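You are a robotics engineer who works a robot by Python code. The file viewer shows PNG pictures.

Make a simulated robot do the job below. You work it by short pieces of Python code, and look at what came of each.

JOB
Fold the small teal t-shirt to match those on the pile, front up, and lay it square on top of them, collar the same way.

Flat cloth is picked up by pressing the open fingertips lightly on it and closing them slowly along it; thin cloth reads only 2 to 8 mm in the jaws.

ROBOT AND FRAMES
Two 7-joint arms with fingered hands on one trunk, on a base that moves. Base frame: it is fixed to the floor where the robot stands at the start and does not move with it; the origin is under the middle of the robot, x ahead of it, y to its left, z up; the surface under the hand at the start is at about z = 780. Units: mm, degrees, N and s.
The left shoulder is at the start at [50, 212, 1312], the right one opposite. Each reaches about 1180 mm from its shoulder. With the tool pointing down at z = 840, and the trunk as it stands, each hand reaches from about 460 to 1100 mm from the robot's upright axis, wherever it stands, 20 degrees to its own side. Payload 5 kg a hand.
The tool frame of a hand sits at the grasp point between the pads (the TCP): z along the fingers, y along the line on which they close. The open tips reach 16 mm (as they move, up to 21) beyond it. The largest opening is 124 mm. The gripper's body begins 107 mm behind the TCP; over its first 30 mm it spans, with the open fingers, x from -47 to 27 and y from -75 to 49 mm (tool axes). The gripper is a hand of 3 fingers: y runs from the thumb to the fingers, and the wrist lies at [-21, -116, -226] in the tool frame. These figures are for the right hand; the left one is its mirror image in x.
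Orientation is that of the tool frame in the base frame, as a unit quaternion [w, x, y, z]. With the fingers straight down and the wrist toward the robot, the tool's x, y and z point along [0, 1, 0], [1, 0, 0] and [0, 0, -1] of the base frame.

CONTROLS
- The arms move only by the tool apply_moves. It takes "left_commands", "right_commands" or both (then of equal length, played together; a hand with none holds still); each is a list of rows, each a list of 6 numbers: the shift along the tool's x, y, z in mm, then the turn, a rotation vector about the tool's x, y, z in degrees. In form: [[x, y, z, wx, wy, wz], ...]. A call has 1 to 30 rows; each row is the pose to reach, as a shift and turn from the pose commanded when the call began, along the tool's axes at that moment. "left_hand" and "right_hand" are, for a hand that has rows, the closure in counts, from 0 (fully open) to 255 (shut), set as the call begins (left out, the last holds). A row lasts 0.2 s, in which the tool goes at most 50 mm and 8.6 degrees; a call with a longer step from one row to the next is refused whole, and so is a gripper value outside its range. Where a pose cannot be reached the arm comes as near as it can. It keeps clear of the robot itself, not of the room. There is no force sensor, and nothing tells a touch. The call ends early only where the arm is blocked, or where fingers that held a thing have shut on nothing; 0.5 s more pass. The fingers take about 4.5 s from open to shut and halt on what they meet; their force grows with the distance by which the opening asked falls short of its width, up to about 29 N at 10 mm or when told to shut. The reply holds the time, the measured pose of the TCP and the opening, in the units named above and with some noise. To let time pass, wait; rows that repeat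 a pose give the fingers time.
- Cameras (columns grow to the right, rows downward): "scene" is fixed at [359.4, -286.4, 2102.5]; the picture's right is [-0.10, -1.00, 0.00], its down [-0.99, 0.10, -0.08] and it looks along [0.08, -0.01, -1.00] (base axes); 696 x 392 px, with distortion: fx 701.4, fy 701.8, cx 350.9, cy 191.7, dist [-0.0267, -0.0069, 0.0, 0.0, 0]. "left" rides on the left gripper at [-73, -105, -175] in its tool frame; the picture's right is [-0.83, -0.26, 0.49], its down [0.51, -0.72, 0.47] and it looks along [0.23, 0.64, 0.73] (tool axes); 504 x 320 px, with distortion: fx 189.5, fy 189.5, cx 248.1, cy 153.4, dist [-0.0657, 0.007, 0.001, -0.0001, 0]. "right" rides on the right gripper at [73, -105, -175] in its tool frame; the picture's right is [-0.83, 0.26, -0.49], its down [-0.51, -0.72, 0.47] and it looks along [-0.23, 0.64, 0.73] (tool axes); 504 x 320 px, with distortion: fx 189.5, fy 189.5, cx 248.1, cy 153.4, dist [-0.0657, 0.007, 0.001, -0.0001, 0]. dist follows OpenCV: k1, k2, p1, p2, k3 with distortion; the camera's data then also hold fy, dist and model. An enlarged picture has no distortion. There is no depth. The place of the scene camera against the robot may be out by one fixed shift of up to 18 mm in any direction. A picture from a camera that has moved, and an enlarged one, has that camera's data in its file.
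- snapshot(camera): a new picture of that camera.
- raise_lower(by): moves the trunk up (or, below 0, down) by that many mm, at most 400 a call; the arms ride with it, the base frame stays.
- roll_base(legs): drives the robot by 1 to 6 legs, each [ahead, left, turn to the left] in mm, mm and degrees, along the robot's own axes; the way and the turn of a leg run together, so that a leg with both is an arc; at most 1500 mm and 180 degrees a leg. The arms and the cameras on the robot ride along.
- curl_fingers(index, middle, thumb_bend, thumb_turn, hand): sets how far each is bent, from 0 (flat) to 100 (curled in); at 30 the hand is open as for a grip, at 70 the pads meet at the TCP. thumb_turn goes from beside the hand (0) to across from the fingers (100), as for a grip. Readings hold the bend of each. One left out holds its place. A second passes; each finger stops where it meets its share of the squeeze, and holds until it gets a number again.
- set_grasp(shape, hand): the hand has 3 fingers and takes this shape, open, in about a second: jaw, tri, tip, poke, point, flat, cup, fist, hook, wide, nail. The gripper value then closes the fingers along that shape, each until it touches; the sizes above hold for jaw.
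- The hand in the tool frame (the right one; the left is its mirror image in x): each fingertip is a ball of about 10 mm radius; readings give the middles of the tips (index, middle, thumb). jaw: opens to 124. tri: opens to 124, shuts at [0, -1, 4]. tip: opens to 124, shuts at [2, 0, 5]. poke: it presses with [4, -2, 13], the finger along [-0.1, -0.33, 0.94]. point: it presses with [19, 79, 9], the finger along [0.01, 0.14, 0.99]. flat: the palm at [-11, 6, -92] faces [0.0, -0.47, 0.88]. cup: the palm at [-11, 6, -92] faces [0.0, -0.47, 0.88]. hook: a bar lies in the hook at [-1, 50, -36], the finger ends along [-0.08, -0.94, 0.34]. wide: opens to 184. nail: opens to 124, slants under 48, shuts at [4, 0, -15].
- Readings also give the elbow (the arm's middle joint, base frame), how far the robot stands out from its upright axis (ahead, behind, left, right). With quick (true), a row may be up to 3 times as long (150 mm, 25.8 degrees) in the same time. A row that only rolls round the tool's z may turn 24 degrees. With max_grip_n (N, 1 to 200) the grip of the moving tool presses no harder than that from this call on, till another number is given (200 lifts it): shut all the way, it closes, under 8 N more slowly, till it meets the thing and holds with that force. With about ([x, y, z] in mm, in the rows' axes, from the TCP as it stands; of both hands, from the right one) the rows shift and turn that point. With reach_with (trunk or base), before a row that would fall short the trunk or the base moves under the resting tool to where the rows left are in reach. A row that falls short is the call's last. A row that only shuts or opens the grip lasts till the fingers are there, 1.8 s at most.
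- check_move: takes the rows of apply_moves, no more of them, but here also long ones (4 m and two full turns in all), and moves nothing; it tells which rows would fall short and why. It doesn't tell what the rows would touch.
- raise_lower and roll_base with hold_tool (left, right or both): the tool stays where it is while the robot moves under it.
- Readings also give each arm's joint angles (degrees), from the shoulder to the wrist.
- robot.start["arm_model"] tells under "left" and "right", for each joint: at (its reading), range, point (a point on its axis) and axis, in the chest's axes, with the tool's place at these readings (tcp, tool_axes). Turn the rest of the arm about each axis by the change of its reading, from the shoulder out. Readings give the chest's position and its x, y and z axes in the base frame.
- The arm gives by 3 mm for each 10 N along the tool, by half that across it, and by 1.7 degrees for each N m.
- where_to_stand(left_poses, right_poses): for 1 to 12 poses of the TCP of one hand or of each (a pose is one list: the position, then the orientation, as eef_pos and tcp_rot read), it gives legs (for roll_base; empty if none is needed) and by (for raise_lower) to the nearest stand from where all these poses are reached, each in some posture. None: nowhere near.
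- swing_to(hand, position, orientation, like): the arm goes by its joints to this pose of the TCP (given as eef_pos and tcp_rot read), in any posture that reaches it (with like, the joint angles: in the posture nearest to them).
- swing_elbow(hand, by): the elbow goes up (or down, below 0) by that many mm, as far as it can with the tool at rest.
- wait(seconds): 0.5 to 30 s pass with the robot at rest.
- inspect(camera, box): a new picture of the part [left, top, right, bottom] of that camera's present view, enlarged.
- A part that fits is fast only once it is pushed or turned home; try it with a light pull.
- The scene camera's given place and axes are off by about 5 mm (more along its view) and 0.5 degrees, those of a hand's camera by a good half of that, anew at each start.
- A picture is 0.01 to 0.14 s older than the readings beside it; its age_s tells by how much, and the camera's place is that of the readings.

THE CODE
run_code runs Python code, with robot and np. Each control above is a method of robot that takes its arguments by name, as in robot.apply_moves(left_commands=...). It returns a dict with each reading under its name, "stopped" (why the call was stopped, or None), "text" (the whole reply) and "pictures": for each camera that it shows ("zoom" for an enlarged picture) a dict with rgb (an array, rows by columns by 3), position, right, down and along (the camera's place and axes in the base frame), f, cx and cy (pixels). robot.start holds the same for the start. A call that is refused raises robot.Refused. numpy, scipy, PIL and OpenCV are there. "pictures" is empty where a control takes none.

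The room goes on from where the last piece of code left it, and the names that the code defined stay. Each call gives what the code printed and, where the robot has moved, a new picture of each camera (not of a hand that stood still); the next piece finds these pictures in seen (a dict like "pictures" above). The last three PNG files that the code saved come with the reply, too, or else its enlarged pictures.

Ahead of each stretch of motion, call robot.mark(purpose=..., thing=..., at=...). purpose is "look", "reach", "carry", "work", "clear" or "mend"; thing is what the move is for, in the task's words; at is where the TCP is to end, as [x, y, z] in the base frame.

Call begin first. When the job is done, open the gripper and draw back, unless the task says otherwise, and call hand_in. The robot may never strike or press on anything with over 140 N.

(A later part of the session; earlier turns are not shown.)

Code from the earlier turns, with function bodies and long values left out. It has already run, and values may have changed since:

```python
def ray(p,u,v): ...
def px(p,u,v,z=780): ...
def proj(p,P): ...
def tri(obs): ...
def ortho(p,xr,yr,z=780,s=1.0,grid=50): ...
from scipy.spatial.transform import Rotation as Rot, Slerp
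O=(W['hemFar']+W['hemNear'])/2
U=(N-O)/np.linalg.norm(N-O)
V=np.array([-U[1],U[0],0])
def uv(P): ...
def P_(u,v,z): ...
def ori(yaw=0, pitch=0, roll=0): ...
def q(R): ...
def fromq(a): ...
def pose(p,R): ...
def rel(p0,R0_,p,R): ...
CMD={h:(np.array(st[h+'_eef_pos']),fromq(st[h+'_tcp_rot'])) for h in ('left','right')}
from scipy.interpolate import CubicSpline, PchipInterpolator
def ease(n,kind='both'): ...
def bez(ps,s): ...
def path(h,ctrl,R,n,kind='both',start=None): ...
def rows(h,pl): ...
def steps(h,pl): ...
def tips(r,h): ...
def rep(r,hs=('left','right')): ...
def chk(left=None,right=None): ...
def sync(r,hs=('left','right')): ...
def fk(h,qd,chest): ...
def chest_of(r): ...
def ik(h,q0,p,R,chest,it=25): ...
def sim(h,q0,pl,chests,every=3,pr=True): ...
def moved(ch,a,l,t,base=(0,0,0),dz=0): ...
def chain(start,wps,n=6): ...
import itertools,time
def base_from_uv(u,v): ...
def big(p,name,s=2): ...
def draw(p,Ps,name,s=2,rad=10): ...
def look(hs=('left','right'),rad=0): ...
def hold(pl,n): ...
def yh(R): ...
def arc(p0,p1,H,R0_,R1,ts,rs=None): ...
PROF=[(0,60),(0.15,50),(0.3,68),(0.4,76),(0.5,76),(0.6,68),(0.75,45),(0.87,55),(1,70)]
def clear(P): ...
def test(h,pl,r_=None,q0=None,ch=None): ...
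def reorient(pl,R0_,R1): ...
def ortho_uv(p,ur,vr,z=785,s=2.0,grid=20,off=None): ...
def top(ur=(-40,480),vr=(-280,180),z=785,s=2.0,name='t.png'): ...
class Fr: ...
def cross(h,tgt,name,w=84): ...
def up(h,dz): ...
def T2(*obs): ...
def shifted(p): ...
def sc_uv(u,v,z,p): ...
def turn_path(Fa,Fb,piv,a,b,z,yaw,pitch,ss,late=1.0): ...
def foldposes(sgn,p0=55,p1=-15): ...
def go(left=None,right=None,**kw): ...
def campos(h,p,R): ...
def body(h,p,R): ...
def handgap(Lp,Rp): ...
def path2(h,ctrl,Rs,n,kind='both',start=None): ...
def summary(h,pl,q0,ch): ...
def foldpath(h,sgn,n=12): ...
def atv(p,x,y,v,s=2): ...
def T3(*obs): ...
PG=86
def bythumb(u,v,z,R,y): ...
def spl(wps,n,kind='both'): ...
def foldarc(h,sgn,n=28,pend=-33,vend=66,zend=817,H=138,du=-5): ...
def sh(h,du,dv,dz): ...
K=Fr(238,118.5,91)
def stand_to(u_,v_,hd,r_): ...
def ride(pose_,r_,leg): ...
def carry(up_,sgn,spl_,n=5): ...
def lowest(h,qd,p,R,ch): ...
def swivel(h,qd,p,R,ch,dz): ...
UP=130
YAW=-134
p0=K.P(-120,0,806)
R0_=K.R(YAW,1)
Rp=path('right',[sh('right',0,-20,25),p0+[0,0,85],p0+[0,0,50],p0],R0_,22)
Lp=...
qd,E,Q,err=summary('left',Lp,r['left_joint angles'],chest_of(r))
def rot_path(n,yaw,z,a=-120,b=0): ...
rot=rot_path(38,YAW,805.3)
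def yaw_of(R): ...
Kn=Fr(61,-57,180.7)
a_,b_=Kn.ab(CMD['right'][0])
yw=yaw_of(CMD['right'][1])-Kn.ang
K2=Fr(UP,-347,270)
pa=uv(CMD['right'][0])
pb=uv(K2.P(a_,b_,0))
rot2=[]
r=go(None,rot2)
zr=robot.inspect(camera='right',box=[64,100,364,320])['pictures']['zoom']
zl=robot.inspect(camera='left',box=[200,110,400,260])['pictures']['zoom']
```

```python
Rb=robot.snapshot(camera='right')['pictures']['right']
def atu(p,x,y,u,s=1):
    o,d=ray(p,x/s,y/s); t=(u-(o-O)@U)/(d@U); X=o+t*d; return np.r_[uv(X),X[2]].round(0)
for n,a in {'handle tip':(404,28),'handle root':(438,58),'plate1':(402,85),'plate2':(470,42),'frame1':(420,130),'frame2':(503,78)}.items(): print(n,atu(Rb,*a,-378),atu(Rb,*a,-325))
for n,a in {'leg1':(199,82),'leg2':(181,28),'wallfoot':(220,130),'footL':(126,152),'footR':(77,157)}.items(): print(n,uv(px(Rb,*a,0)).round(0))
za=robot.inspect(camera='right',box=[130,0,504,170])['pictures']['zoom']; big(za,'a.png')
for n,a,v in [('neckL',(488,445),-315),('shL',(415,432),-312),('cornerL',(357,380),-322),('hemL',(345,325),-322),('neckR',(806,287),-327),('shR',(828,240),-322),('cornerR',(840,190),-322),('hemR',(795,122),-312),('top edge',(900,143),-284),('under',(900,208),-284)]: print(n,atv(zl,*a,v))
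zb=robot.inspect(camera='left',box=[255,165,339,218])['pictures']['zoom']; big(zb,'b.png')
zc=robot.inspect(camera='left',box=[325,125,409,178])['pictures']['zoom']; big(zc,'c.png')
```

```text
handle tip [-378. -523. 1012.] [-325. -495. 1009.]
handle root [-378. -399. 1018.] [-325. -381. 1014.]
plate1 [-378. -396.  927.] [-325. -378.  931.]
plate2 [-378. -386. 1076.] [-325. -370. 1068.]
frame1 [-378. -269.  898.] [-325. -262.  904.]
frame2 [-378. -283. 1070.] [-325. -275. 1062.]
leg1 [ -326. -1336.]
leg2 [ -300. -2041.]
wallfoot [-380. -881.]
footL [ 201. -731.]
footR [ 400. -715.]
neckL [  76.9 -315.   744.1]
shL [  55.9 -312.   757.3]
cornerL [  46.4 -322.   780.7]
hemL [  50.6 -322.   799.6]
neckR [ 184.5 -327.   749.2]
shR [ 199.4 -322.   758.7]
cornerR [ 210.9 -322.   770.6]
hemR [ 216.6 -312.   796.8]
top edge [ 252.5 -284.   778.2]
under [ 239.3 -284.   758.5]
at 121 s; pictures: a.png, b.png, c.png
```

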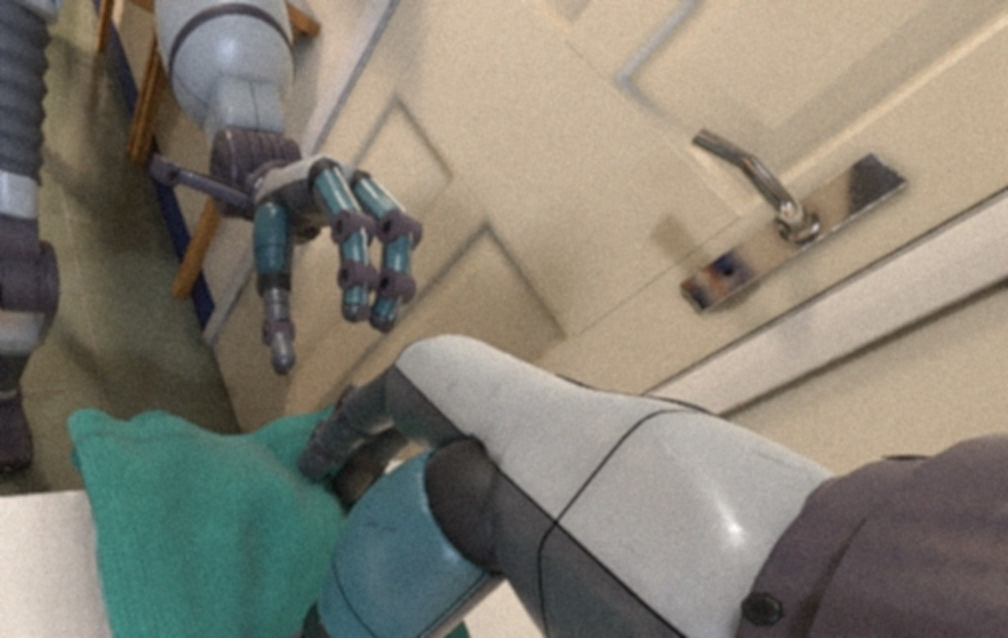

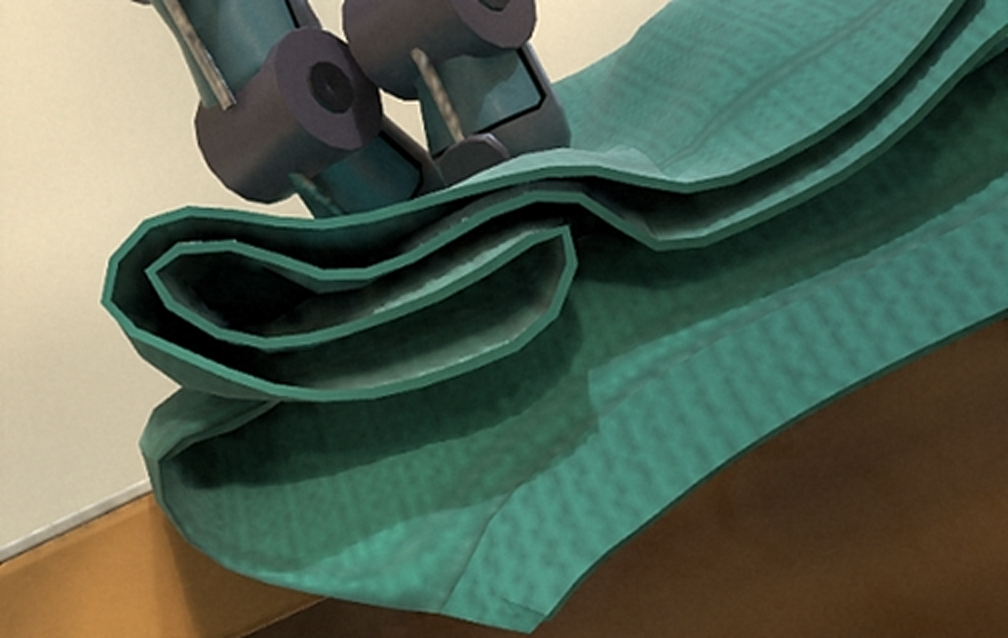

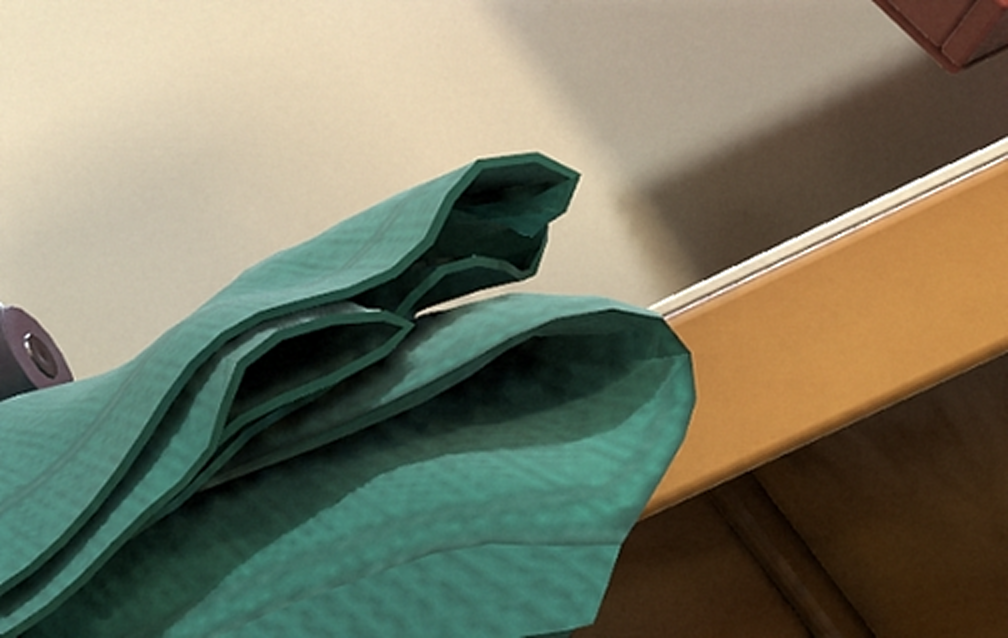

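```python
SL,SR=6,30; gL=ori(0,PG,SL); gR=ori(0,PG,SR); yL=yR=53
uL,uR=62,194
R0_=CMD['right'][1]; push=path('right',[sh('right',0,-6,0)],R0_,2,'lin')
st=push[-1]
Rp=push+path2('right',[st[0]+[0,0,110],P_(200,-240,900),P_(260,-400,900),P_(225,-400,830),bythumb(uR+8,-372,722,gR,yR)],[(0.07,ori(140,1,0)),(0.35,ori(85,10,5)),(0.65,ori(28,36,18)),(1,gR)],28,'lin',start=st)
Lp=hold(path('left',[bythumb(uL,-372,722,gL,yL)],gL,10),20)
for h,pl in (('left',Lp),('right',Rp)):
    qd,E,Q,err=summary(h,pl,r[h+'_joint angles'],chest_of(r)); print(h,E.min(0).round(),E.max(0).round(),Q[-1].round(0),round(err,1),steps(h,pl))
print(handgap(Lp,Rp)); chk(Lp,Rp)
print([(tuple(uv(p+R.apply([0,-60,4])).round()),round((p+R.apply([0,-60,4]))[2])) for p,R in Rp[::3]].__repr__().replace('np.float64',''))
```

```text
left [   30. -1042.   891.] [ 129. -988.  925.] [-13.  -7.   8.  99.  -5.  58.   4.] 0.3 (np.float64(4.4), np.float64(2.7))
right [ 505. -964.  860.] [ 766. -370. 1046.] [ -4.   2. -23.  92. -12.  54.   7.] 0.2 (np.float64(18.1), np.float64(9.2))
78
L steps (np.float64(4.4), np.float64(2.7))
R steps (np.float64(18.1), np.float64(9.2))
every row is in reach
[(((166.0), (-182.0)), 800), (((170.0), (-187.0)), 834), (((195.0), (-205.0)), 864), (((226.0), (-247.0)), 875), (((246.0), (-301.0)), 873), (((252.0), (-352.0)), 859), (((248.0), (-390.0)), 837), (((240.0), (-410.0)), 807), (((229.0), (-409.0)), 771), (((213.0), (-391.0)), 736)]
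at 121 s; pictures: scene
```

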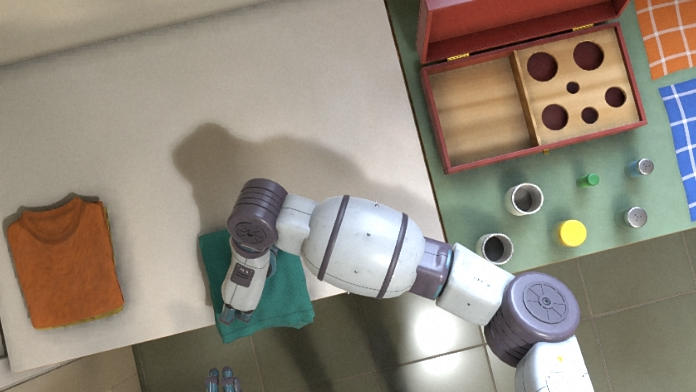

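```python
Rp=push+path2('right',[st[0]+[0,0,110],P_(200,-240,900),P_(260,-400,900),P_(225,-400,830),bythumb(uR+8,-372,720,gR,yR)],[(0.07,ori(139,1,0)),(0.35,ori(85,10,5)),(0.65,ori(28,36,18)),(1,gR)],32,'lin',start=st)
print(steps('right',Rp))
robot.mark(purpose='reach',thing='overhanging shoulders of the folded teal t-shirt',at=[float(a) for a in Rp[-1][0]])
r=go(None,Rp[:9],show=False)
Lp=hold(path('left',[bythumb(uL,-372,720,gL,yL)],gL,12),13)
r=go(Lp,Rp[9:],lh=78,rh=72)
zl=robot.inspect(camera='left',box=[190,110,420,270])['pictures']['zoom']; big(zl,'l.png')
zr=robot.inspect(camera='right',box=[104,110,334,270])['pictures']['zoom']; big(zr,'r.png')
T=top(ur=(0,260),vr=(-380,-90),s=3.4,z=790)
```

```text
(np.float64(16.0), np.float64(7.8))
t 128.5 stopped None
left pos [146.4 -57.9 773.7] uv [  62.5 -372.7] err [-0.4 -0.2  0.6] rot err [ 0.2  0.  -0. ] open 85.0 bend [42.0, 43.0, 43.0, 99.0]
   tips tool [[-9.0, 51.4, 4.7], [16.3, 51.9, 4.8], [0.3, -52.8, 5.0]] uvz [[71.1, -363.5, 824.6], [46.0, -366.0, 825.3], [61.5, -371.5, 720.7]]
   joints [-13.2, 4.1, -2.0, 98.3, 11.1, 58.4, -10.0] elbow [-469.1, -127.1, 892.2]
right pos [ 166.8 -197.8  773.7] uv [ 203.9 -372.1] err [-0.4  0.1  0.6] rot err [ 0.2 -0.2 -0.1] open 90.4 bend [42.0, 41.0, 41.0, 99.0]
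   tips tool [[9.0, 54.0, 4.9], [-16.2, 54.0, 5.5], [0.2, -55.3, 3.7]] uvz [[193.8, -368.8, 827.6], [215.4, -355.7, 826.7], [201.7, -372.6, 718.3]]
   joints [-3.1, 3.8, -25.1, 91.6, -8.6, 54.4, 4.6] elbow [-332.1, -585.9, 857.9]
at 128 s; pictures: scene, right, left, l.png, r.png, t.png
```

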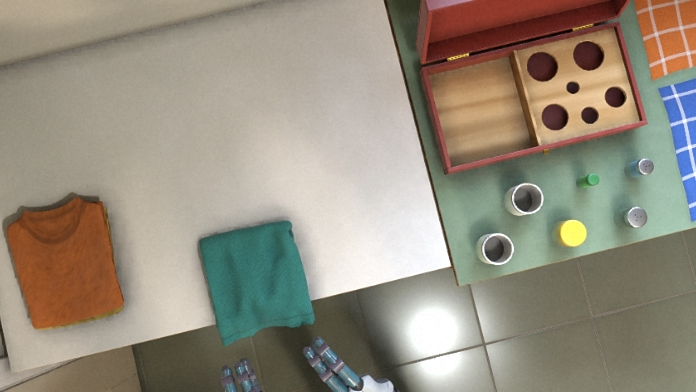

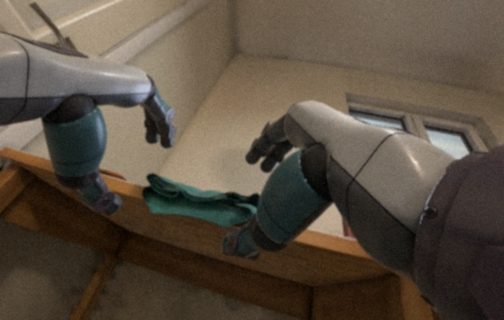

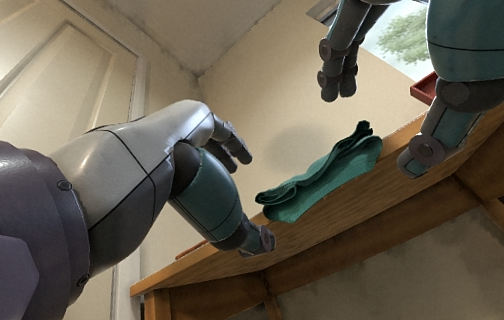

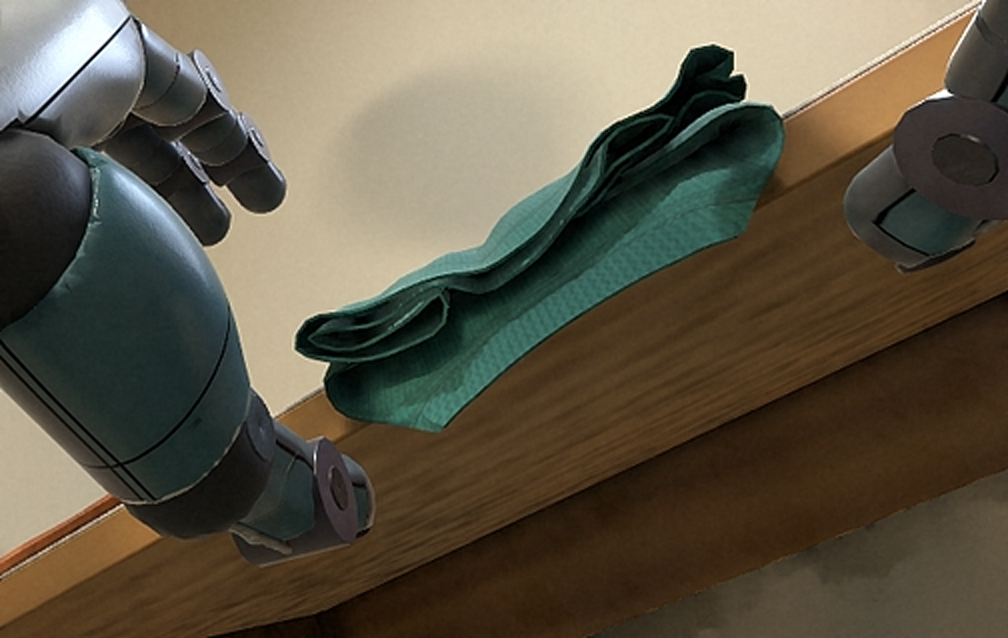

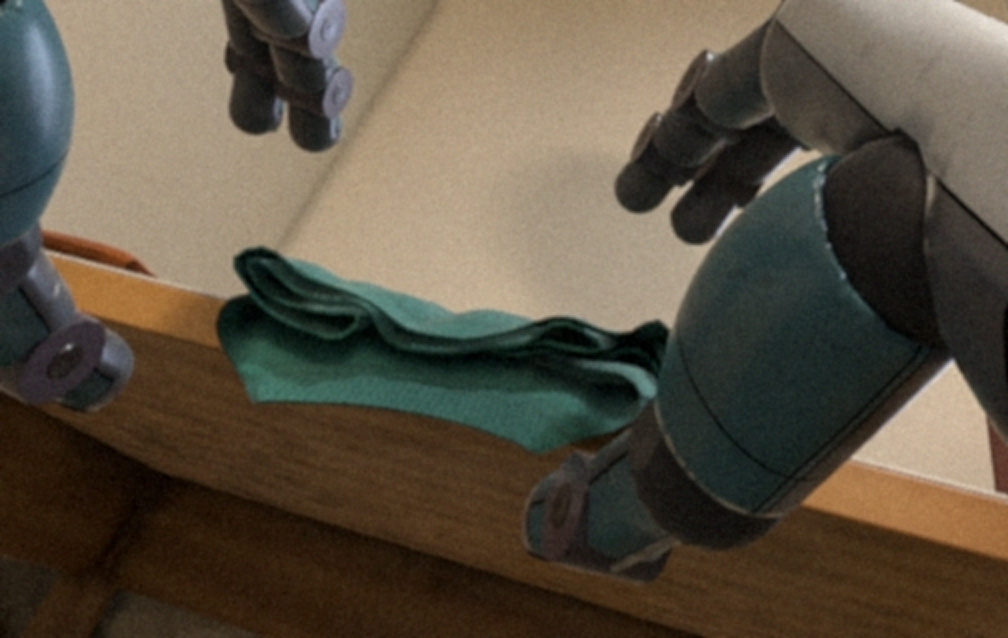

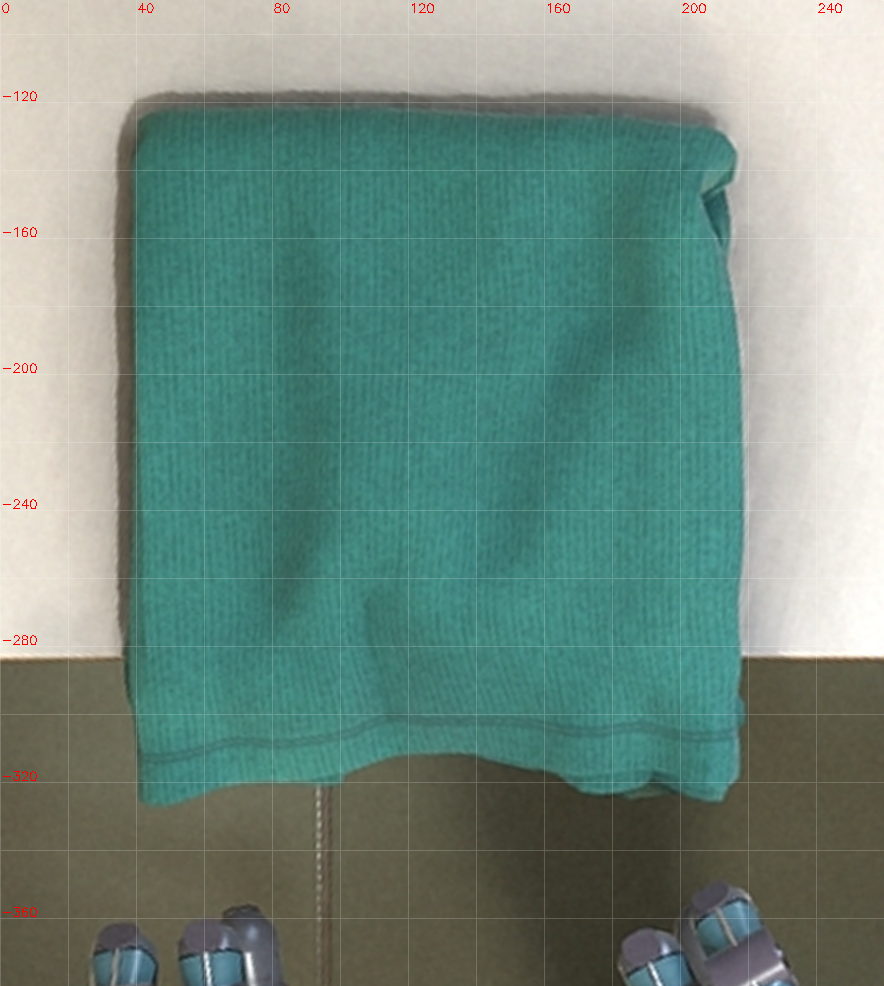

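```python
print('neckL',T3((zl,440/2,431/2),(zr,255/2,402/2)))
print('neckR',T3((zl,738/2,237/2),(zr,533/2,452/2)))
print('cornerL',T3((zl,326/2,380/2),(zr,220/2,315/2)))
print('hemL',T3((zl,296/2,345/2),(zr,235/2,265/2)))
for v in (-305,-315): print(v,'neckL',atv(zl,440,431,v),atv(zr,255,402,v),'shL',atv(zl,370,422,v),'neckR',atv(zl,738,237,v),atv(zr,533,452,v),'shR',atv(zl,755,205,v))
print('top',atv(zl,880,65,-284),atv(zr,150,280,-284),'under',atv(zl,850,160,-284),atv(zr,150,335,-284))
```

```text
neckL (array([  85.3, -332.4,  730.2]), array([0.2, 0.2]))
neckR (array([ 182. , -340. ,  736.7]), array([0.4, 0.4]))
cornerL (array([  62.8, -344.7,  754. ]), array([2.5, 2.5]))
hemL (array([  55.6, -342.9,  771.9]), array([1.1, 1.1]))
-305 neckL [  76.6 -305.   736.4] [  68.6 -305.   736.2] shL [  54.  -305.   750.1] neckR [ 186.8 -305.   745.9] [ 174.8 -305.   745.7] shR [ 196.1 -305.   751.6]
-315 neckL [  79.8 -315.   734.1] [  74.7 -315.   734.1] shL [  58.2 -315.   747.2] neckR [ 185.4 -315.   743.1] [ 176.9 -315.   743.3] shR [ 194.4 -315.   748.7]
top [ 254.3 -284.   777.3] [ -21.7 -284.   777.7] under [ 228.5 -284.   755.9] [  -4.2 -284.   754.8]
at 128 s; pictures: none, as the robot has not moved
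```

```python
yL,yR=52.8,55.3
inL=path('left',[bythumb(uL,-330,713,gL,yL),bythumb(uL,-275,715,gL,yL)],gL,7); inR=path('right',[bythumb(uR+4,-330,716,gR,yR),bythumb(uR-2,-275,719,gR,yR)],gR,7)
wL=spl([(-275,715),(-278,724),(-288,737),(-297,752),(-299.5,768)],9); wR=spl([(-275,719),(-278,727),(-288,739),(-297,753),(-299.5,768)],9)
Lp=inL+[(bythumb(uL,v,z,gL,yL),gL) for v,z in wL]; Rp=inR+[(bythumb(uR-2+2*i/8,v,z,gR,yR),gR) for i,(v,z) in enumerate(wR)]
robot.mark(purpose='reach',thing='overhanging shoulders of the folded teal t-shirt',at=[float(a) for a in Rp[-1][0]])
r=go(Lp,Rp)
zl=robot.inspect(camera='left',box=[200,120,430,280])['pictures']['zoom']; big(zl,'l.png')
zr=robot.inspect(camera='right',box=[74,120,304,280])['pictures']['zoom']; big(zr,'r.png')
T=top(ur=(0,260),vr=(-380,-90),s=3.4,z=790)
```

```text
t 132.2 stopped None
left pos [218.1 -47.3 821.6] uv [  62.1 -300.2] err [-0.5  0.3  0.7] rot err [ 0.2  0.1 -0.1] open 85.0 bend [42.0, 43.0, 43.0, 99.0]
   tips tool [[-9.0, 51.4, 4.7], [16.3, 51.9, 4.8], [0.3, -52.8, 5.0]] uvz [[70.7, -291.0, 872.4], [45.6, -293.5, 873.2], [61.0, -299.0, 768.6]]
   joints [-6.9, 13.0, -9.7, 102.5, 26.9, 52.0, -23.3] elbow [-426.9, -52.0, 878.0]
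right pos [ 237.8 -179.5  823.9] uv [ 195.7 -299.2] err [-0.2  0.3  0.5] rot err [ 0.2 -0.1  0. ] open 90.4 bend [42.0, 41.0, 41.0, 99.0]
   tips tool [[9.0, 54.0, 4.9], [-16.2, 54.0, 5.5], [0.2, -55.3, 3.7]] uvz [[185.6, -295.8, 877.8], [207.2, -282.7, 876.9], [193.5, -299.9, 768.5]]
   joints [3.4, 4.6, -26.8, 95.1, -4.9, 45.2, 4.2] elbow [-279.9, -584.0, 844.2]
at 133 s; pictures: scene, right, left, l.png, r.png, t.png
```

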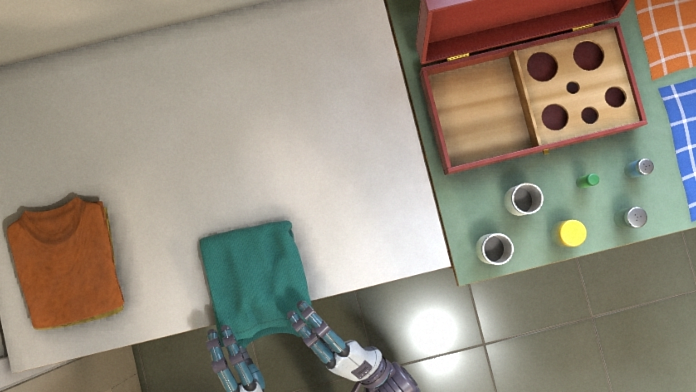

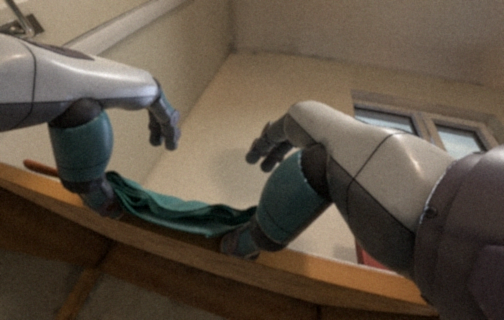

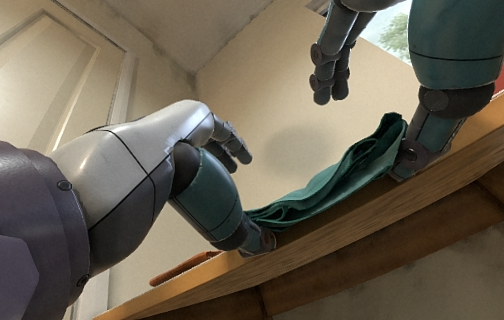

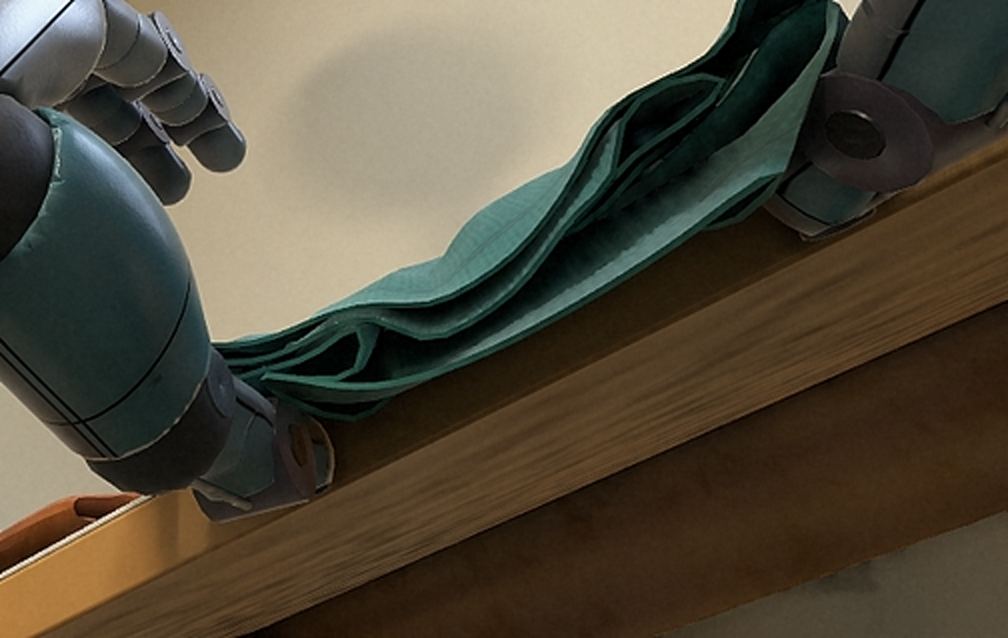

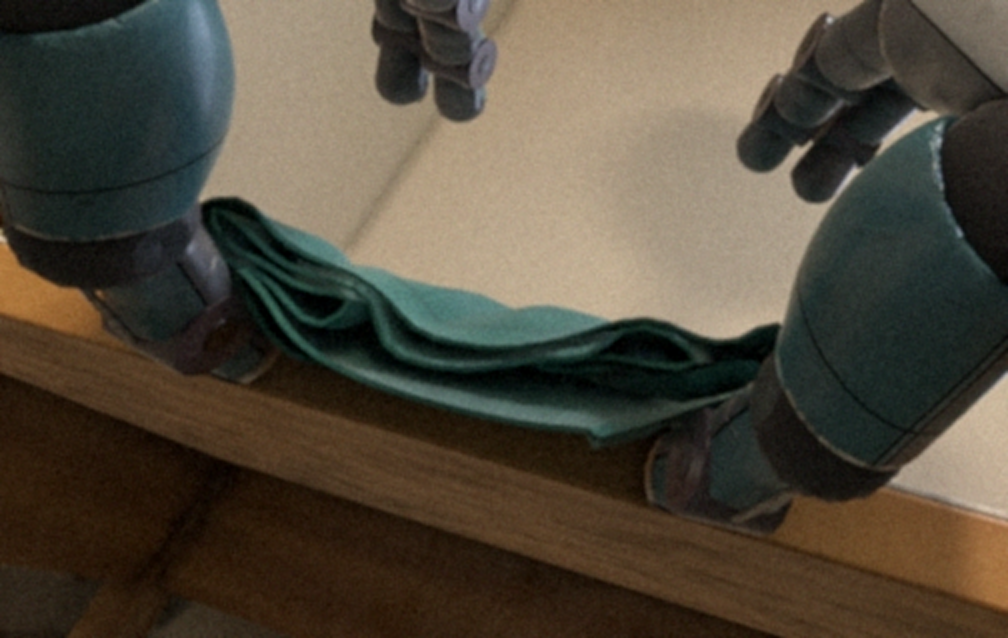

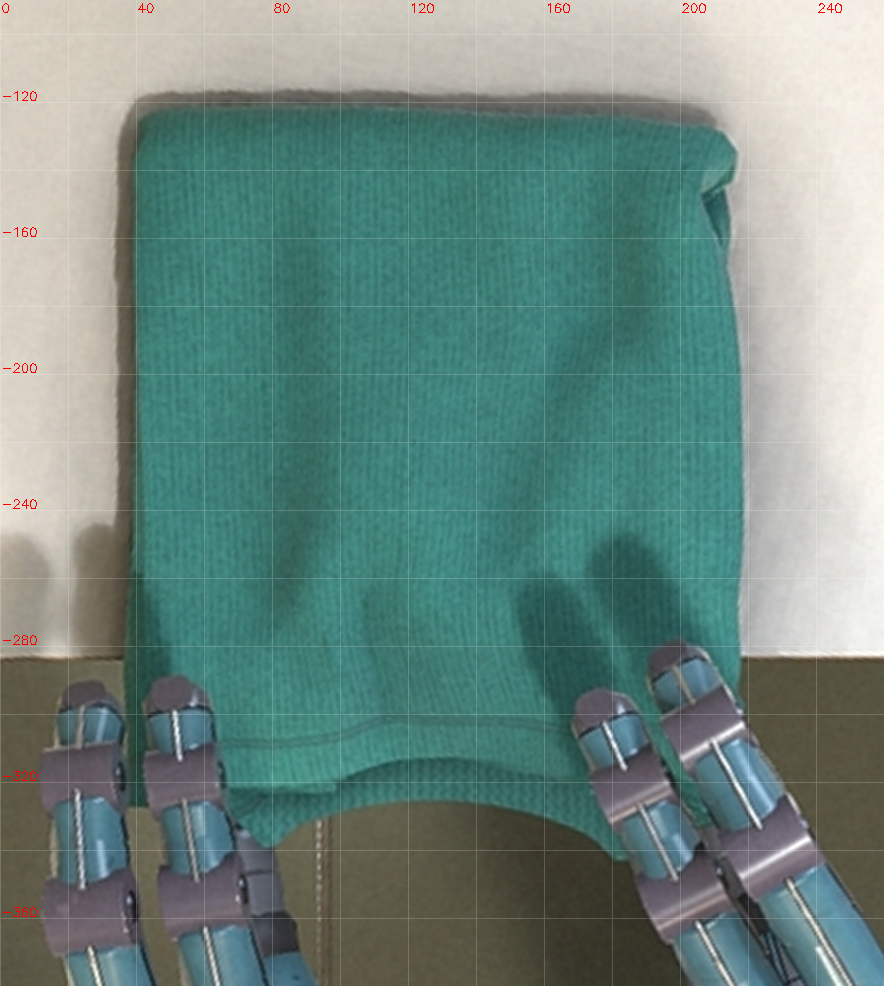

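```python
pL=CMD['left'][0].copy(); pL[2]=797; pR=CMD['right'][0].copy(); pR[2]=797
r=go(hold(path('left',[pL],gL,9,'lin'),3),hold(path('right',[pR],gR,9,'lin'),3),lh=255,rh=255,max_grip_n=15)
zl=robot.inspect(camera='left',box=[200,110,430,270])['pictures']['zoom']; big(zl,'l.png')
zr=robot.inspect(camera='right',box=[74,110,304,270])['pictures']['zoom']; big(zr,'r.png')
T=top(ur=(0,260),vr=(-380,-90),s=3.4,z=790)
```

```text
t 139.1 stopped None
left pos [218.3 -47.6 797.6] uv [  62.4 -300.1] err [-0.3 -0.   0.6] rot err [ 0.2  0.  -0. ] open 9.4 bend [68.0, 69.0, 64.0, 100.0]
   tips tool [[-9.3, 11.3, 6.4], [15.9, 11.2, 5.4], [-0.4, -21.1, 3.8]] uvz [[71.0, -292.0, 808.3], [46.0, -295.6, 808.6], [62.3, -297.7, 776.3]]
   joints [-5.8, 12.8, -10.3, 98.6, 26.2, 54.7, -22.2] elbow [-419.0, -52.8, 873.8]
right pos [ 237.4 -179.3  797.6] uv [ 195.5 -299.6] err [-0.6  0.5  0.6] rot err [ 0.2 -0.2  0.1] open 13.0 bend [68.0, 66.0, 63.0, 100.0]
   tips tool [[7.9, 12.4, 5.0], [-14.9, 15.2, 5.5], [-0.1, -21.8, 4.1]] uvz [[186.1, -298.4, 810.0], [205.6, -286.4, 811.9], [193.4, -297.5, 775.6]]
   joints [4.3, 4.2, -26.7, 90.8, -4.7, 48.6, 4.0] elbow [-273.0, -580.1, 842.0]
at 140 s; pictures: scene, right, left, l.png, r.png, t.png
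```

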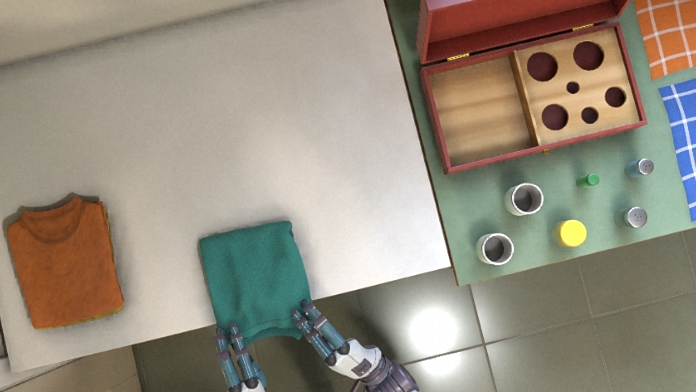

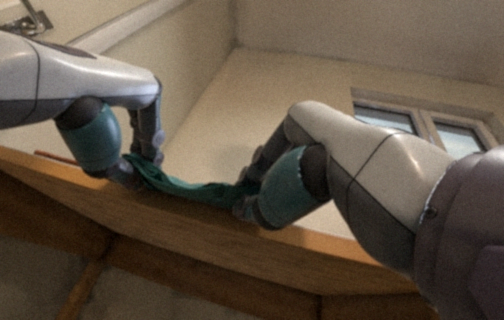

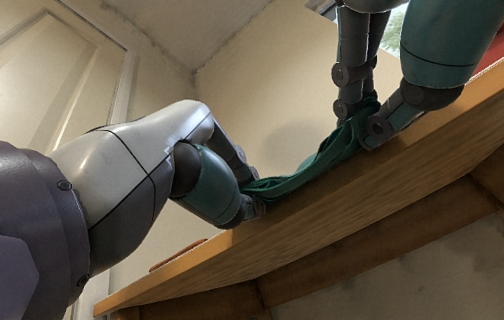

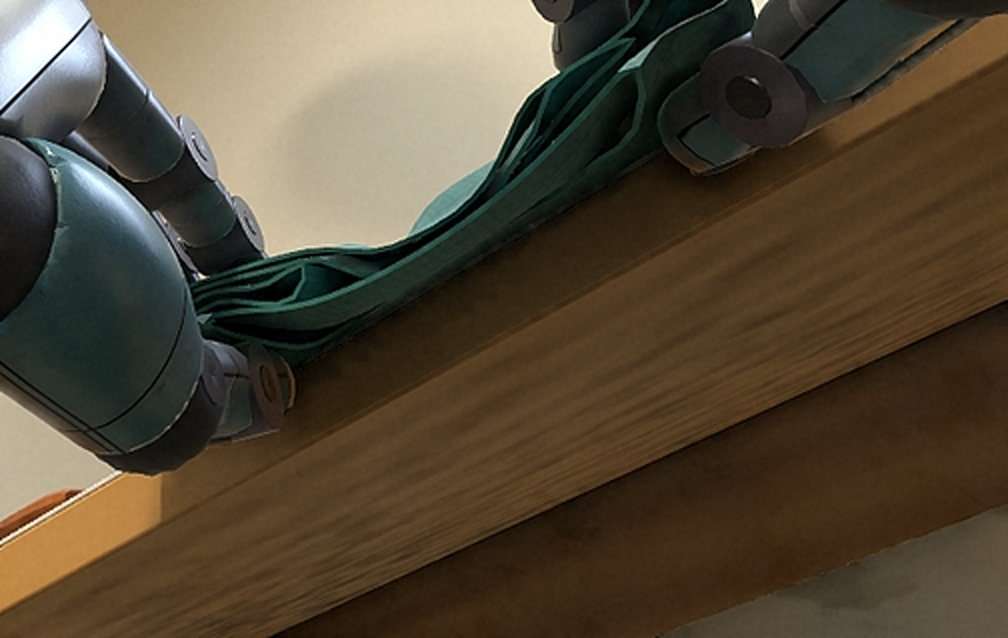

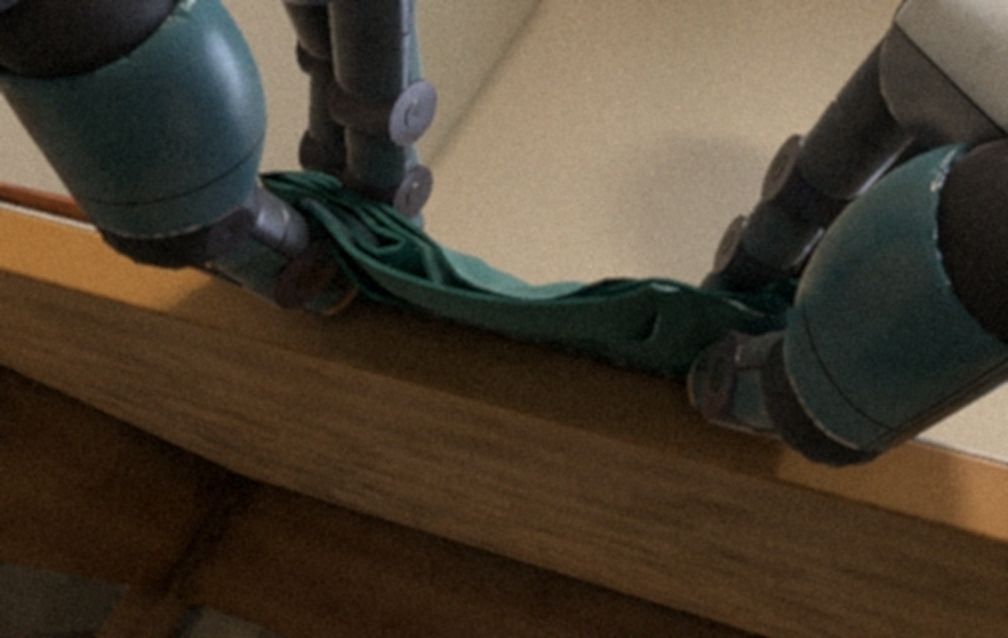

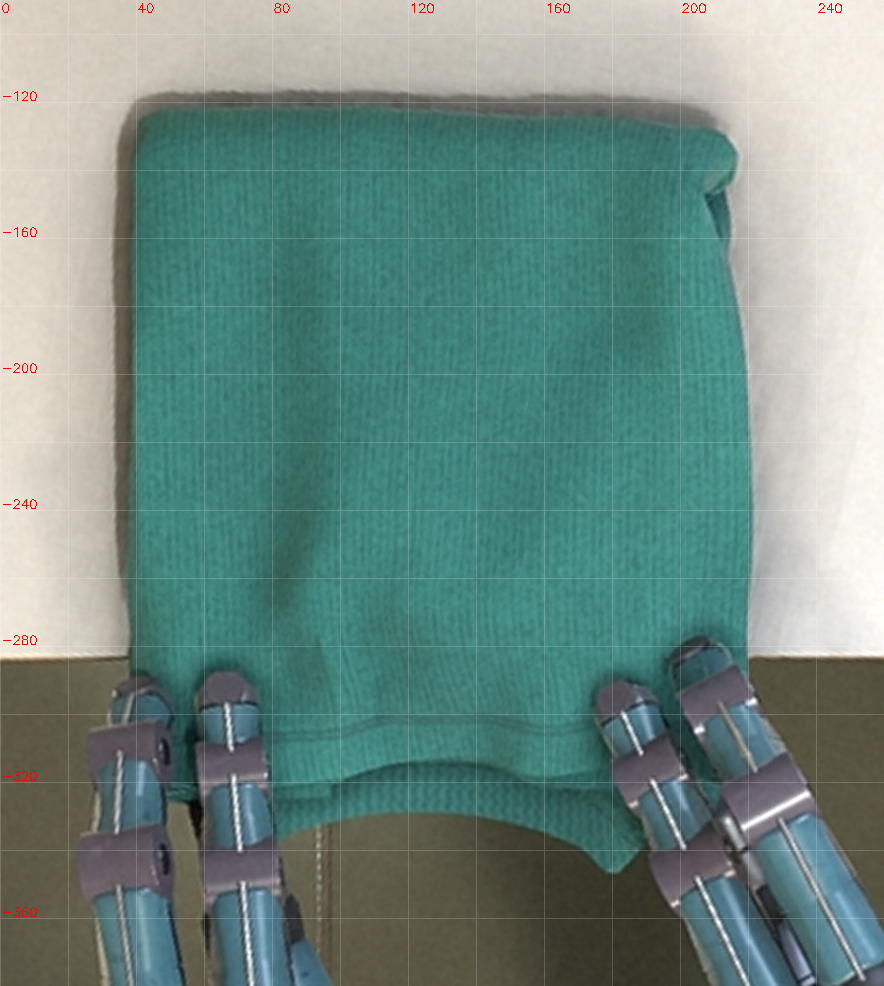

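```python
HW=66.5
def pair(u,v,z,pit,yaw=0):
    c,s=np.cos(np.radians(yaw)),np.sin(np.radians(yaw))
    return (P_(u-HW*c,v-HW*s,z),ori(yaw,pit,SL)),(P_(u+HW*c,v+HW*s,z),ori(yaw,pit,SR))
def pairpath(wps,n,kind='both'):
    w=np.array(wps,float); d=np.r_[0,np.cumsum(np.linalg.norm(np.diff(w,axis=0)*[1,1,1,2.2,2.2],axis=1))]
    f=PchipInterpolator(d/d[-1],w); ps=[pair(*f(s)) for s in ease(n,kind)]
    return [a for a,_ in ps],[b for _,b in ps]
lift=[(129,-300,797,86,0),(129,-297,825,72,0),(126,-275,880,48,0),(115,-235,955,26,0),(95,-205,1015,18,0)]
lL,lR=pairpath(lift,18)
ch=chest_of(r); qL=test('left',lL); qR=test('right',lR); chk(lL,lR)
def wallgap(P):
    w,e=P[5],P[3]; g=1e9
    for f,rad in [(0,64)]+PROF[1:]:
        c=w+(e-w)*f; a=uv(c)
        g=min(g,a[0]+378-rad,np.hypot(a[0]+358,max(0,abs(a[1]+300)-40))-rad,np.linalg.norm([a[0]+322,max(0,abs(a[1]+440)-70),max(0,abs(c[2]-1012)-12)])-rad)
    return g
for leg in ([0,30,12],[20,60,12],[30,120,0],[30,80,8],[30,40,15]):
    bs=r['robot x, y, heading']; ch2=moved(ch,*leg,bs)
    sL=ride(lL[-1],r,leg); sR=ride(lR[-1],r,leg); m=uv((sL[0]+sR[0])/2)
    w=[(m[0],m[1],1015,18,leg[2]),(-203,-222,1012,18,1.5),(-203,-222,985,14,1.5),(-205,-140,940,-5,1.5),(-208,-75,875,-25,1.5),(-209,-42,842,-35,1.5)]
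    cL,cR=pairpath(w,30)
    qd,E,Q,err=summary('right',cR,qR,ch2); print(leg,'mid',m.round(0),'R elb %.0f j6 %.0f err %.1f'%(Q[:,3].min(),Q[:,5].min(),err))
    for sw in (0,1):
        q0=lowest('left',qL,*sL,ch2) if sw else qL
        qd,out=sim('left',q0,cL,ch2,pr=False); Q=np.array([a for a,_ in out])
        print('   L swing',sw,'q0',q0.round(0),'elbow u',min(uv(P[3])[0] for _,P in out).round(),'gap',round(min(wallgap(P) for _,P in out)),'pile',round(min(clear(P)[2] for _,P in out)),'elb %.0f j6 %.0f'%(Q[:,3].min(),Q[:,5].min()))
```

```text
left clear jars/wall/pile+table [390. 287. 202.] at [17  0  2] elbow 101.0 140.0 j6 -91.0 j7 -41.0 -23.0 err 0.3 end [ 33. -18.  18. 138.  -5. -91. -29.]
right clear jars/wall/pile+table [232. 611. 163.] at [ 0 17  2] elbow 93.0 129.0 j6 -76.0 j7 4.0 16.0 err 0.2 end [ 23. -19. -20. 128.  -4. -76.  16.]
L steps (np.float64(19.4), np.float64(6.2))
R steps (np.float64(19.4), np.float64(6.2))
left hand would fall short: row 12, 13, 14, 15, 16, 17, 18 (row 12: joint 5 at its end (1 is at the shoulder); short by 14.0 mm and 3.0 degrees; another posture of the arm reaches the last pose; with reach_with the robot looks for a place from which the rows are in reach)
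[0, 30, 12] mid [ -58. -259.] R elb 46 j6 -83 err 0.2
   L swing 0 q0 [ 33. -18.  18. 138.  -5. -91. -29.] elbow u -96.0 gap 28 pile 169 elb 41 j6 -99
   L swing 1 q0 [ 28.   1.   8. 138.   1. -92.  -8.] elbow u -143.0 gap 28 pile 172 elb 41 j6 -99
[20, 60, 12] mid [ -88. -239.] R elb 57 j6 -87 err 0.2
   L swing 0 q0 [ 33. -18.  18. 138.  -5. -91. -29.] elbow u -101.0 gap 28 pile 156 elb 52 j6 -102
   L swing 1 q0 [ 28.   1.   8. 138.   1. -92.  -8.] elbow u -159.0 gap 28 pile 159 elb 52 j6 -102
[30, 120, 0] mid [ -25. -175.] R elb 55 j6 -87 err 0.2
   L swing 0 q0 [ 33. -18.  18. 138.  -5. -91. -29.] elbow u -116.0 gap 28 pile 127 elb 71 j6 -108
   L swing 1 q0 [ 28.   1.   8. 138.   1. -92.  -8.] elbow u -196.0 gap 17 pile 132 elb 71 j6 -108
[30, 80, 8] mid [ -68. -208.] R elb 58 j6 -88 err 0.3
   L swing 0 q0 [ 33. -18.  18. 138.  -5. -91. -29.] elbow u -104.0 gap 28 pile 144 elb 61 j6 -105
   L swing 1 q0 [ 28.   1.   8. 138.   1. -92.  -8.] elbow u -173.0 gap 28 pile 147 elb 61 j6 -104
[30, 40, 15] mid [ -96. -246.] R elb 59 j6 -87 err 0.2
   L swing 0 q0 [ 33. -18.  18. 138.  -5. -91. -29.] elbow u -95.0 gap 28 pile 160 elb 49 j6 -101
   L swing 1 q0 [ 28.   1.   8. 138.   1. -92.  -8.] elbow u -149.0 gap 28 pile 163 elb 49 j6 -101
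at 140 s; pictures: scene
```

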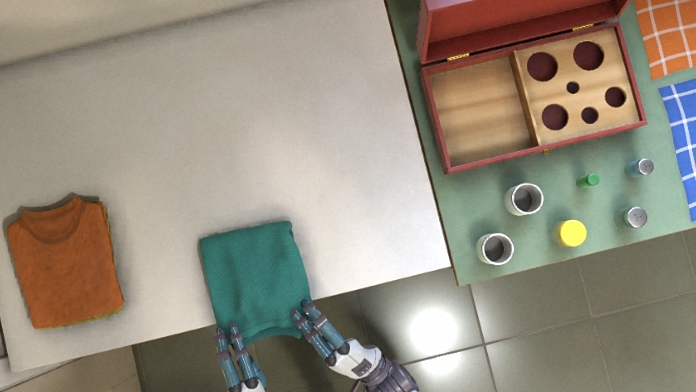

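```python
def okmove(L,R):
    t=robot.check_move(left_commands=rows('left',L),right_commands=rows('right',R))['text']
    return t.split('\nleft fingertips')[0][:230]
for du,yw in [(0,-8),(0,-15),(-40,0),(-80,0),(-40,-8),(-70,-6),(-100,0)]:
    lift=[(129,-300,797,86,0),(129+du*0.15,-297,825,74,yw*0.3),(129+du*0.7,-275,875,54,yw),(129+du,-245,930,34,yw),(min(95,129+du-10),-205,1015,18,0)]
    lL,lR=pairpath(lift,20)
    qd,E,Q,e=summary('left',lL,r['left_joint angles'],ch); qd2,E2,Q2,e2=summary('right',lR,r['right_joint angles'],ch)
    print(du,yw,okmove(lL,lR),'| model L',Q[-1].round(0),'R',Q2[-1].round(0))
```

```text
0 -8 right hand would fall short: row 15, 16, 17, 18, 19, 20 (row 15: joint 5 at its end (1 is at the shoulder); short by 9.0 mm and 2.0 degrees; another posture of the arm reaches the last pose; with reach_with the robot looks for a p | model L [ 30.  -9.  13. 138.  -2. -91. -19.] R [ 21. -23. -19. 128.  -4. -76.  12.]
0 -15 right hand would fall short: row 16, 17, 18, 19, 20 (row 16: joint 5 at its end (1 is at the shoulder); short by 7.0 mm and 2.0 degrees; another posture of the arm reaches the last pose; with reach_with the robot looks for a place | model L [ 28.   3.   7. 138.   2. -92.  -6.] R [ 21. -23. -18. 128.  -4. -76.  12.]
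-40 0 right hand would fall short: row 15, 16, 17, 18, 19, 20 (row 15: joint 5 at its end (1 is at the shoulder); short by 17.0 mm and 3.0 degrees; another posture of the arm reaches the last pose; with reach_with the robot looks for a  | model L [ 33. -15.  19. 138.  -3. -92. -27.] R [ 21. -23. -20. 127.  -6. -75.  14.]
-80 0 right hand would fall short: row 15, 16, 17, 18, 19, 20 (row 15: joint 5 at its end (1 is at the shoulder); short by 9.0 mm and 2.0 degrees; another posture of the arm reaches the last pose; with reach_with the robot looks for a p | model L [ 32.  -5.  20. 137.   5. -93. -21.] R [ 22. -23. -25. 124. -10. -73.  18.]
-40 -8 right hand would fall short: row 16, 17, 18, 19, 20 (row 16: joint 5 at its end (1 is at the shoulder); short by 9.0 mm and 2.0 degrees; another posture of the arm reaches the last pose; with reach_with the robot looks for a place | model L [ 29.  -2.  12. 138.   2. -92. -13.] R [ 21. -23. -20. 127.  -6. -75.  14.]
-70 -6 right hand would fall short: row 17, 18, 19, 20 (row 17: joint 5 at its end (1 is at the shoulder); short by 14.0 mm and 3.0 degrees; another posture of the arm reaches the last pose; with reach_with the robot looks for a place fr | model L [ 29.   2.  14. 137.   7. -92. -12.] R [ 22. -23. -24. 124.  -9. -73.  17.]
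-100 0 right hand would fall short: row 15, 16, 17, 18, 19, 20 (row 15: joint 5 at its end (1 is at the shoulder); short by 3.0 mm and 1.0 degrees; another posture of the arm reaches the last pose; with reach_with the robot looks for a p | model L [ 31.  -1.  20. 136.   9. -92. -18.] R [ 23. -23. -27. 122. -12. -72.  21.]
at 140 s; pictures: scene
```

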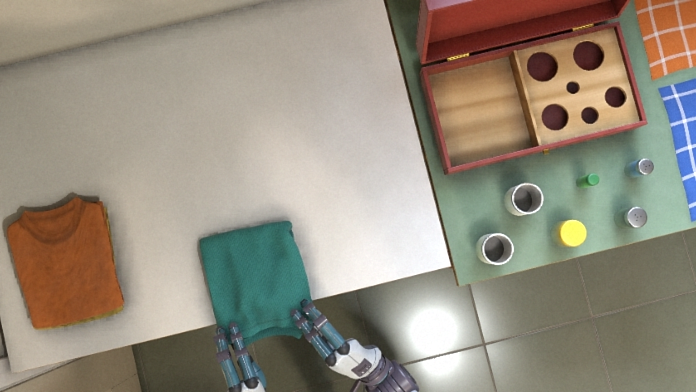

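```python
lift=[(129,-300,797,86,0),(129,-297,825,72,0),(126,-275,880,48,0),(115,-235,955,26,0),(95,-205,1015,18,0)]
lL,lR=pairpath(lift,18)
def tweak(pl,dr):
    out=[]
    for i,(p,R) in enumerate(pl):
        s=(i+1)/len(pl); w=np.sin(np.pi*min(1,s/0.85))**2
        out.append((p,R*Rot.from_euler('y',dr*w,degrees=True)))
    return out
t0=time.time()
for h,pl in (('left',lL),('right',lR)):
    line=h
    for dr in (-24,-18,-12,-8,-4,0,4,8,12):
        t=robot.check_move(**{h+'_commands':rows(h,tweak(pl,dr))})['text']
        line+=f' {dr}:'+('ok' if 'every row' in t else 'X')
    print(line)
for yw in (-2,-3,-4,-5,-6):
    lf=[(129,-300,797,86,0),(129,-297,825,72,yw*0.5),(126,-275,880,48,yw),(115,-235,955,26,yw*0.6),(95,-205,1015,18,0)]
    print(yw,okmove(*pairpath(lf,18))[:60])
print(time.time()-t0)
```

```text
left -24:ok -18:ok -12:ok -8:ok -4:ok 0:X 4:X 8:X 12:X
right -24:X -18:X -12:X -8:X -4:X 0:ok 4:ok 8:ok 12:ok
-2 right hand would fall short: row 13, 14, 15, 16, 17, 18 (row
-3 right hand would fall short: row 13, 14, 15, 16, 17, 18 (row
-4 right hand would fall short: row 13, 14, 15, 16, 17, 18 (row
-5 right hand would fall short: row 13, 14, 15, 16, 17, 18 (row
-6 right hand would fall short: row 13, 14, 15, 16, 17, 18 (row
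3.6803410053253174
at 140 s; pictures: scene
```

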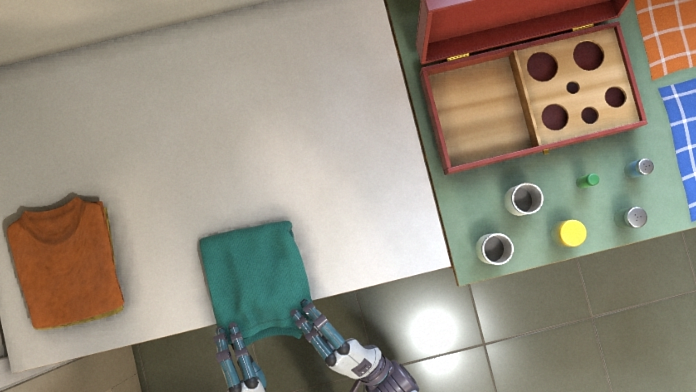

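```python
lL2,lR2=tweak(lL,-9),tweak(lR,6); print(steps('left',lL2),steps('right',lR2))
PT=pair(-209,-42,842,-35,1.5)
robot.mark(purpose='carry',thing='folded teal t-shirt, turned over onto the pile',at=[float(a) for a in PT[1][0]])
r=go(lL2,lR2)
zl=robot.inspect(camera='left',box=[180,110,504,320])['pictures']['zoom']; big(zl,'l.png')
zr=robot.inspect(camera='right',box=[20,110,344,320])['pictures']['zoom']; big(zr,'r.png')
```

```text
(np.float64(19.4), np.float64(6.3)) (np.float64(19.4), np.float64(6.3))
t 145.4 stopped None
left pos [ 3.0750e+02 -8.0000e-01  1.0161e+03] uv [  28.5 -205.2] err [-0.2 -0.1  1.1] rot err [ 0.1 -0.2 -0. ] open 0.0 bend [70.0, 71.0, 69.0, 100.0]
   tips tool [[-10.6, 3.2, 4.6], [16.4, 3.0, 5.6], [0.9, -17.9, 4.8]] uvz [[38.6, -200.4, 1011.7], [11.6, -201.1, 1013.4], [27.1, -220.7, 1006.1]]
   joints [27.6, 17.3, -0.3, 138.2, 6.3, -90.5, 9.5] elbow [-160.0, 25.1, 862.9]
right pos [ 325.8 -132.5 1015.8] uv [ 161.5 -205.5] err [-0.5 -0.1  0.8] rot err [ 0.3 -0.1  0.3] open 0.0 bend [70.0, 71.0, 70.0, 100.0]
   tips tool [[9.4, 2.3, 4.3], [-15.9, 4.8, 4.6], [-1.5, -18.8, 4.9]] uvz [[151.2, -203.7, 1017.5], [172.9, -197.2, 1005.9], [160.4, -221.8, 1005.2]]
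   joints [38.0, 8.6, -37.7, 127.8, 2.0, -76.1, 51.2] elbow [0.9, -574.0, 867.0]
at 146 s; pictures: scene, right, left, l.png, r.png
```

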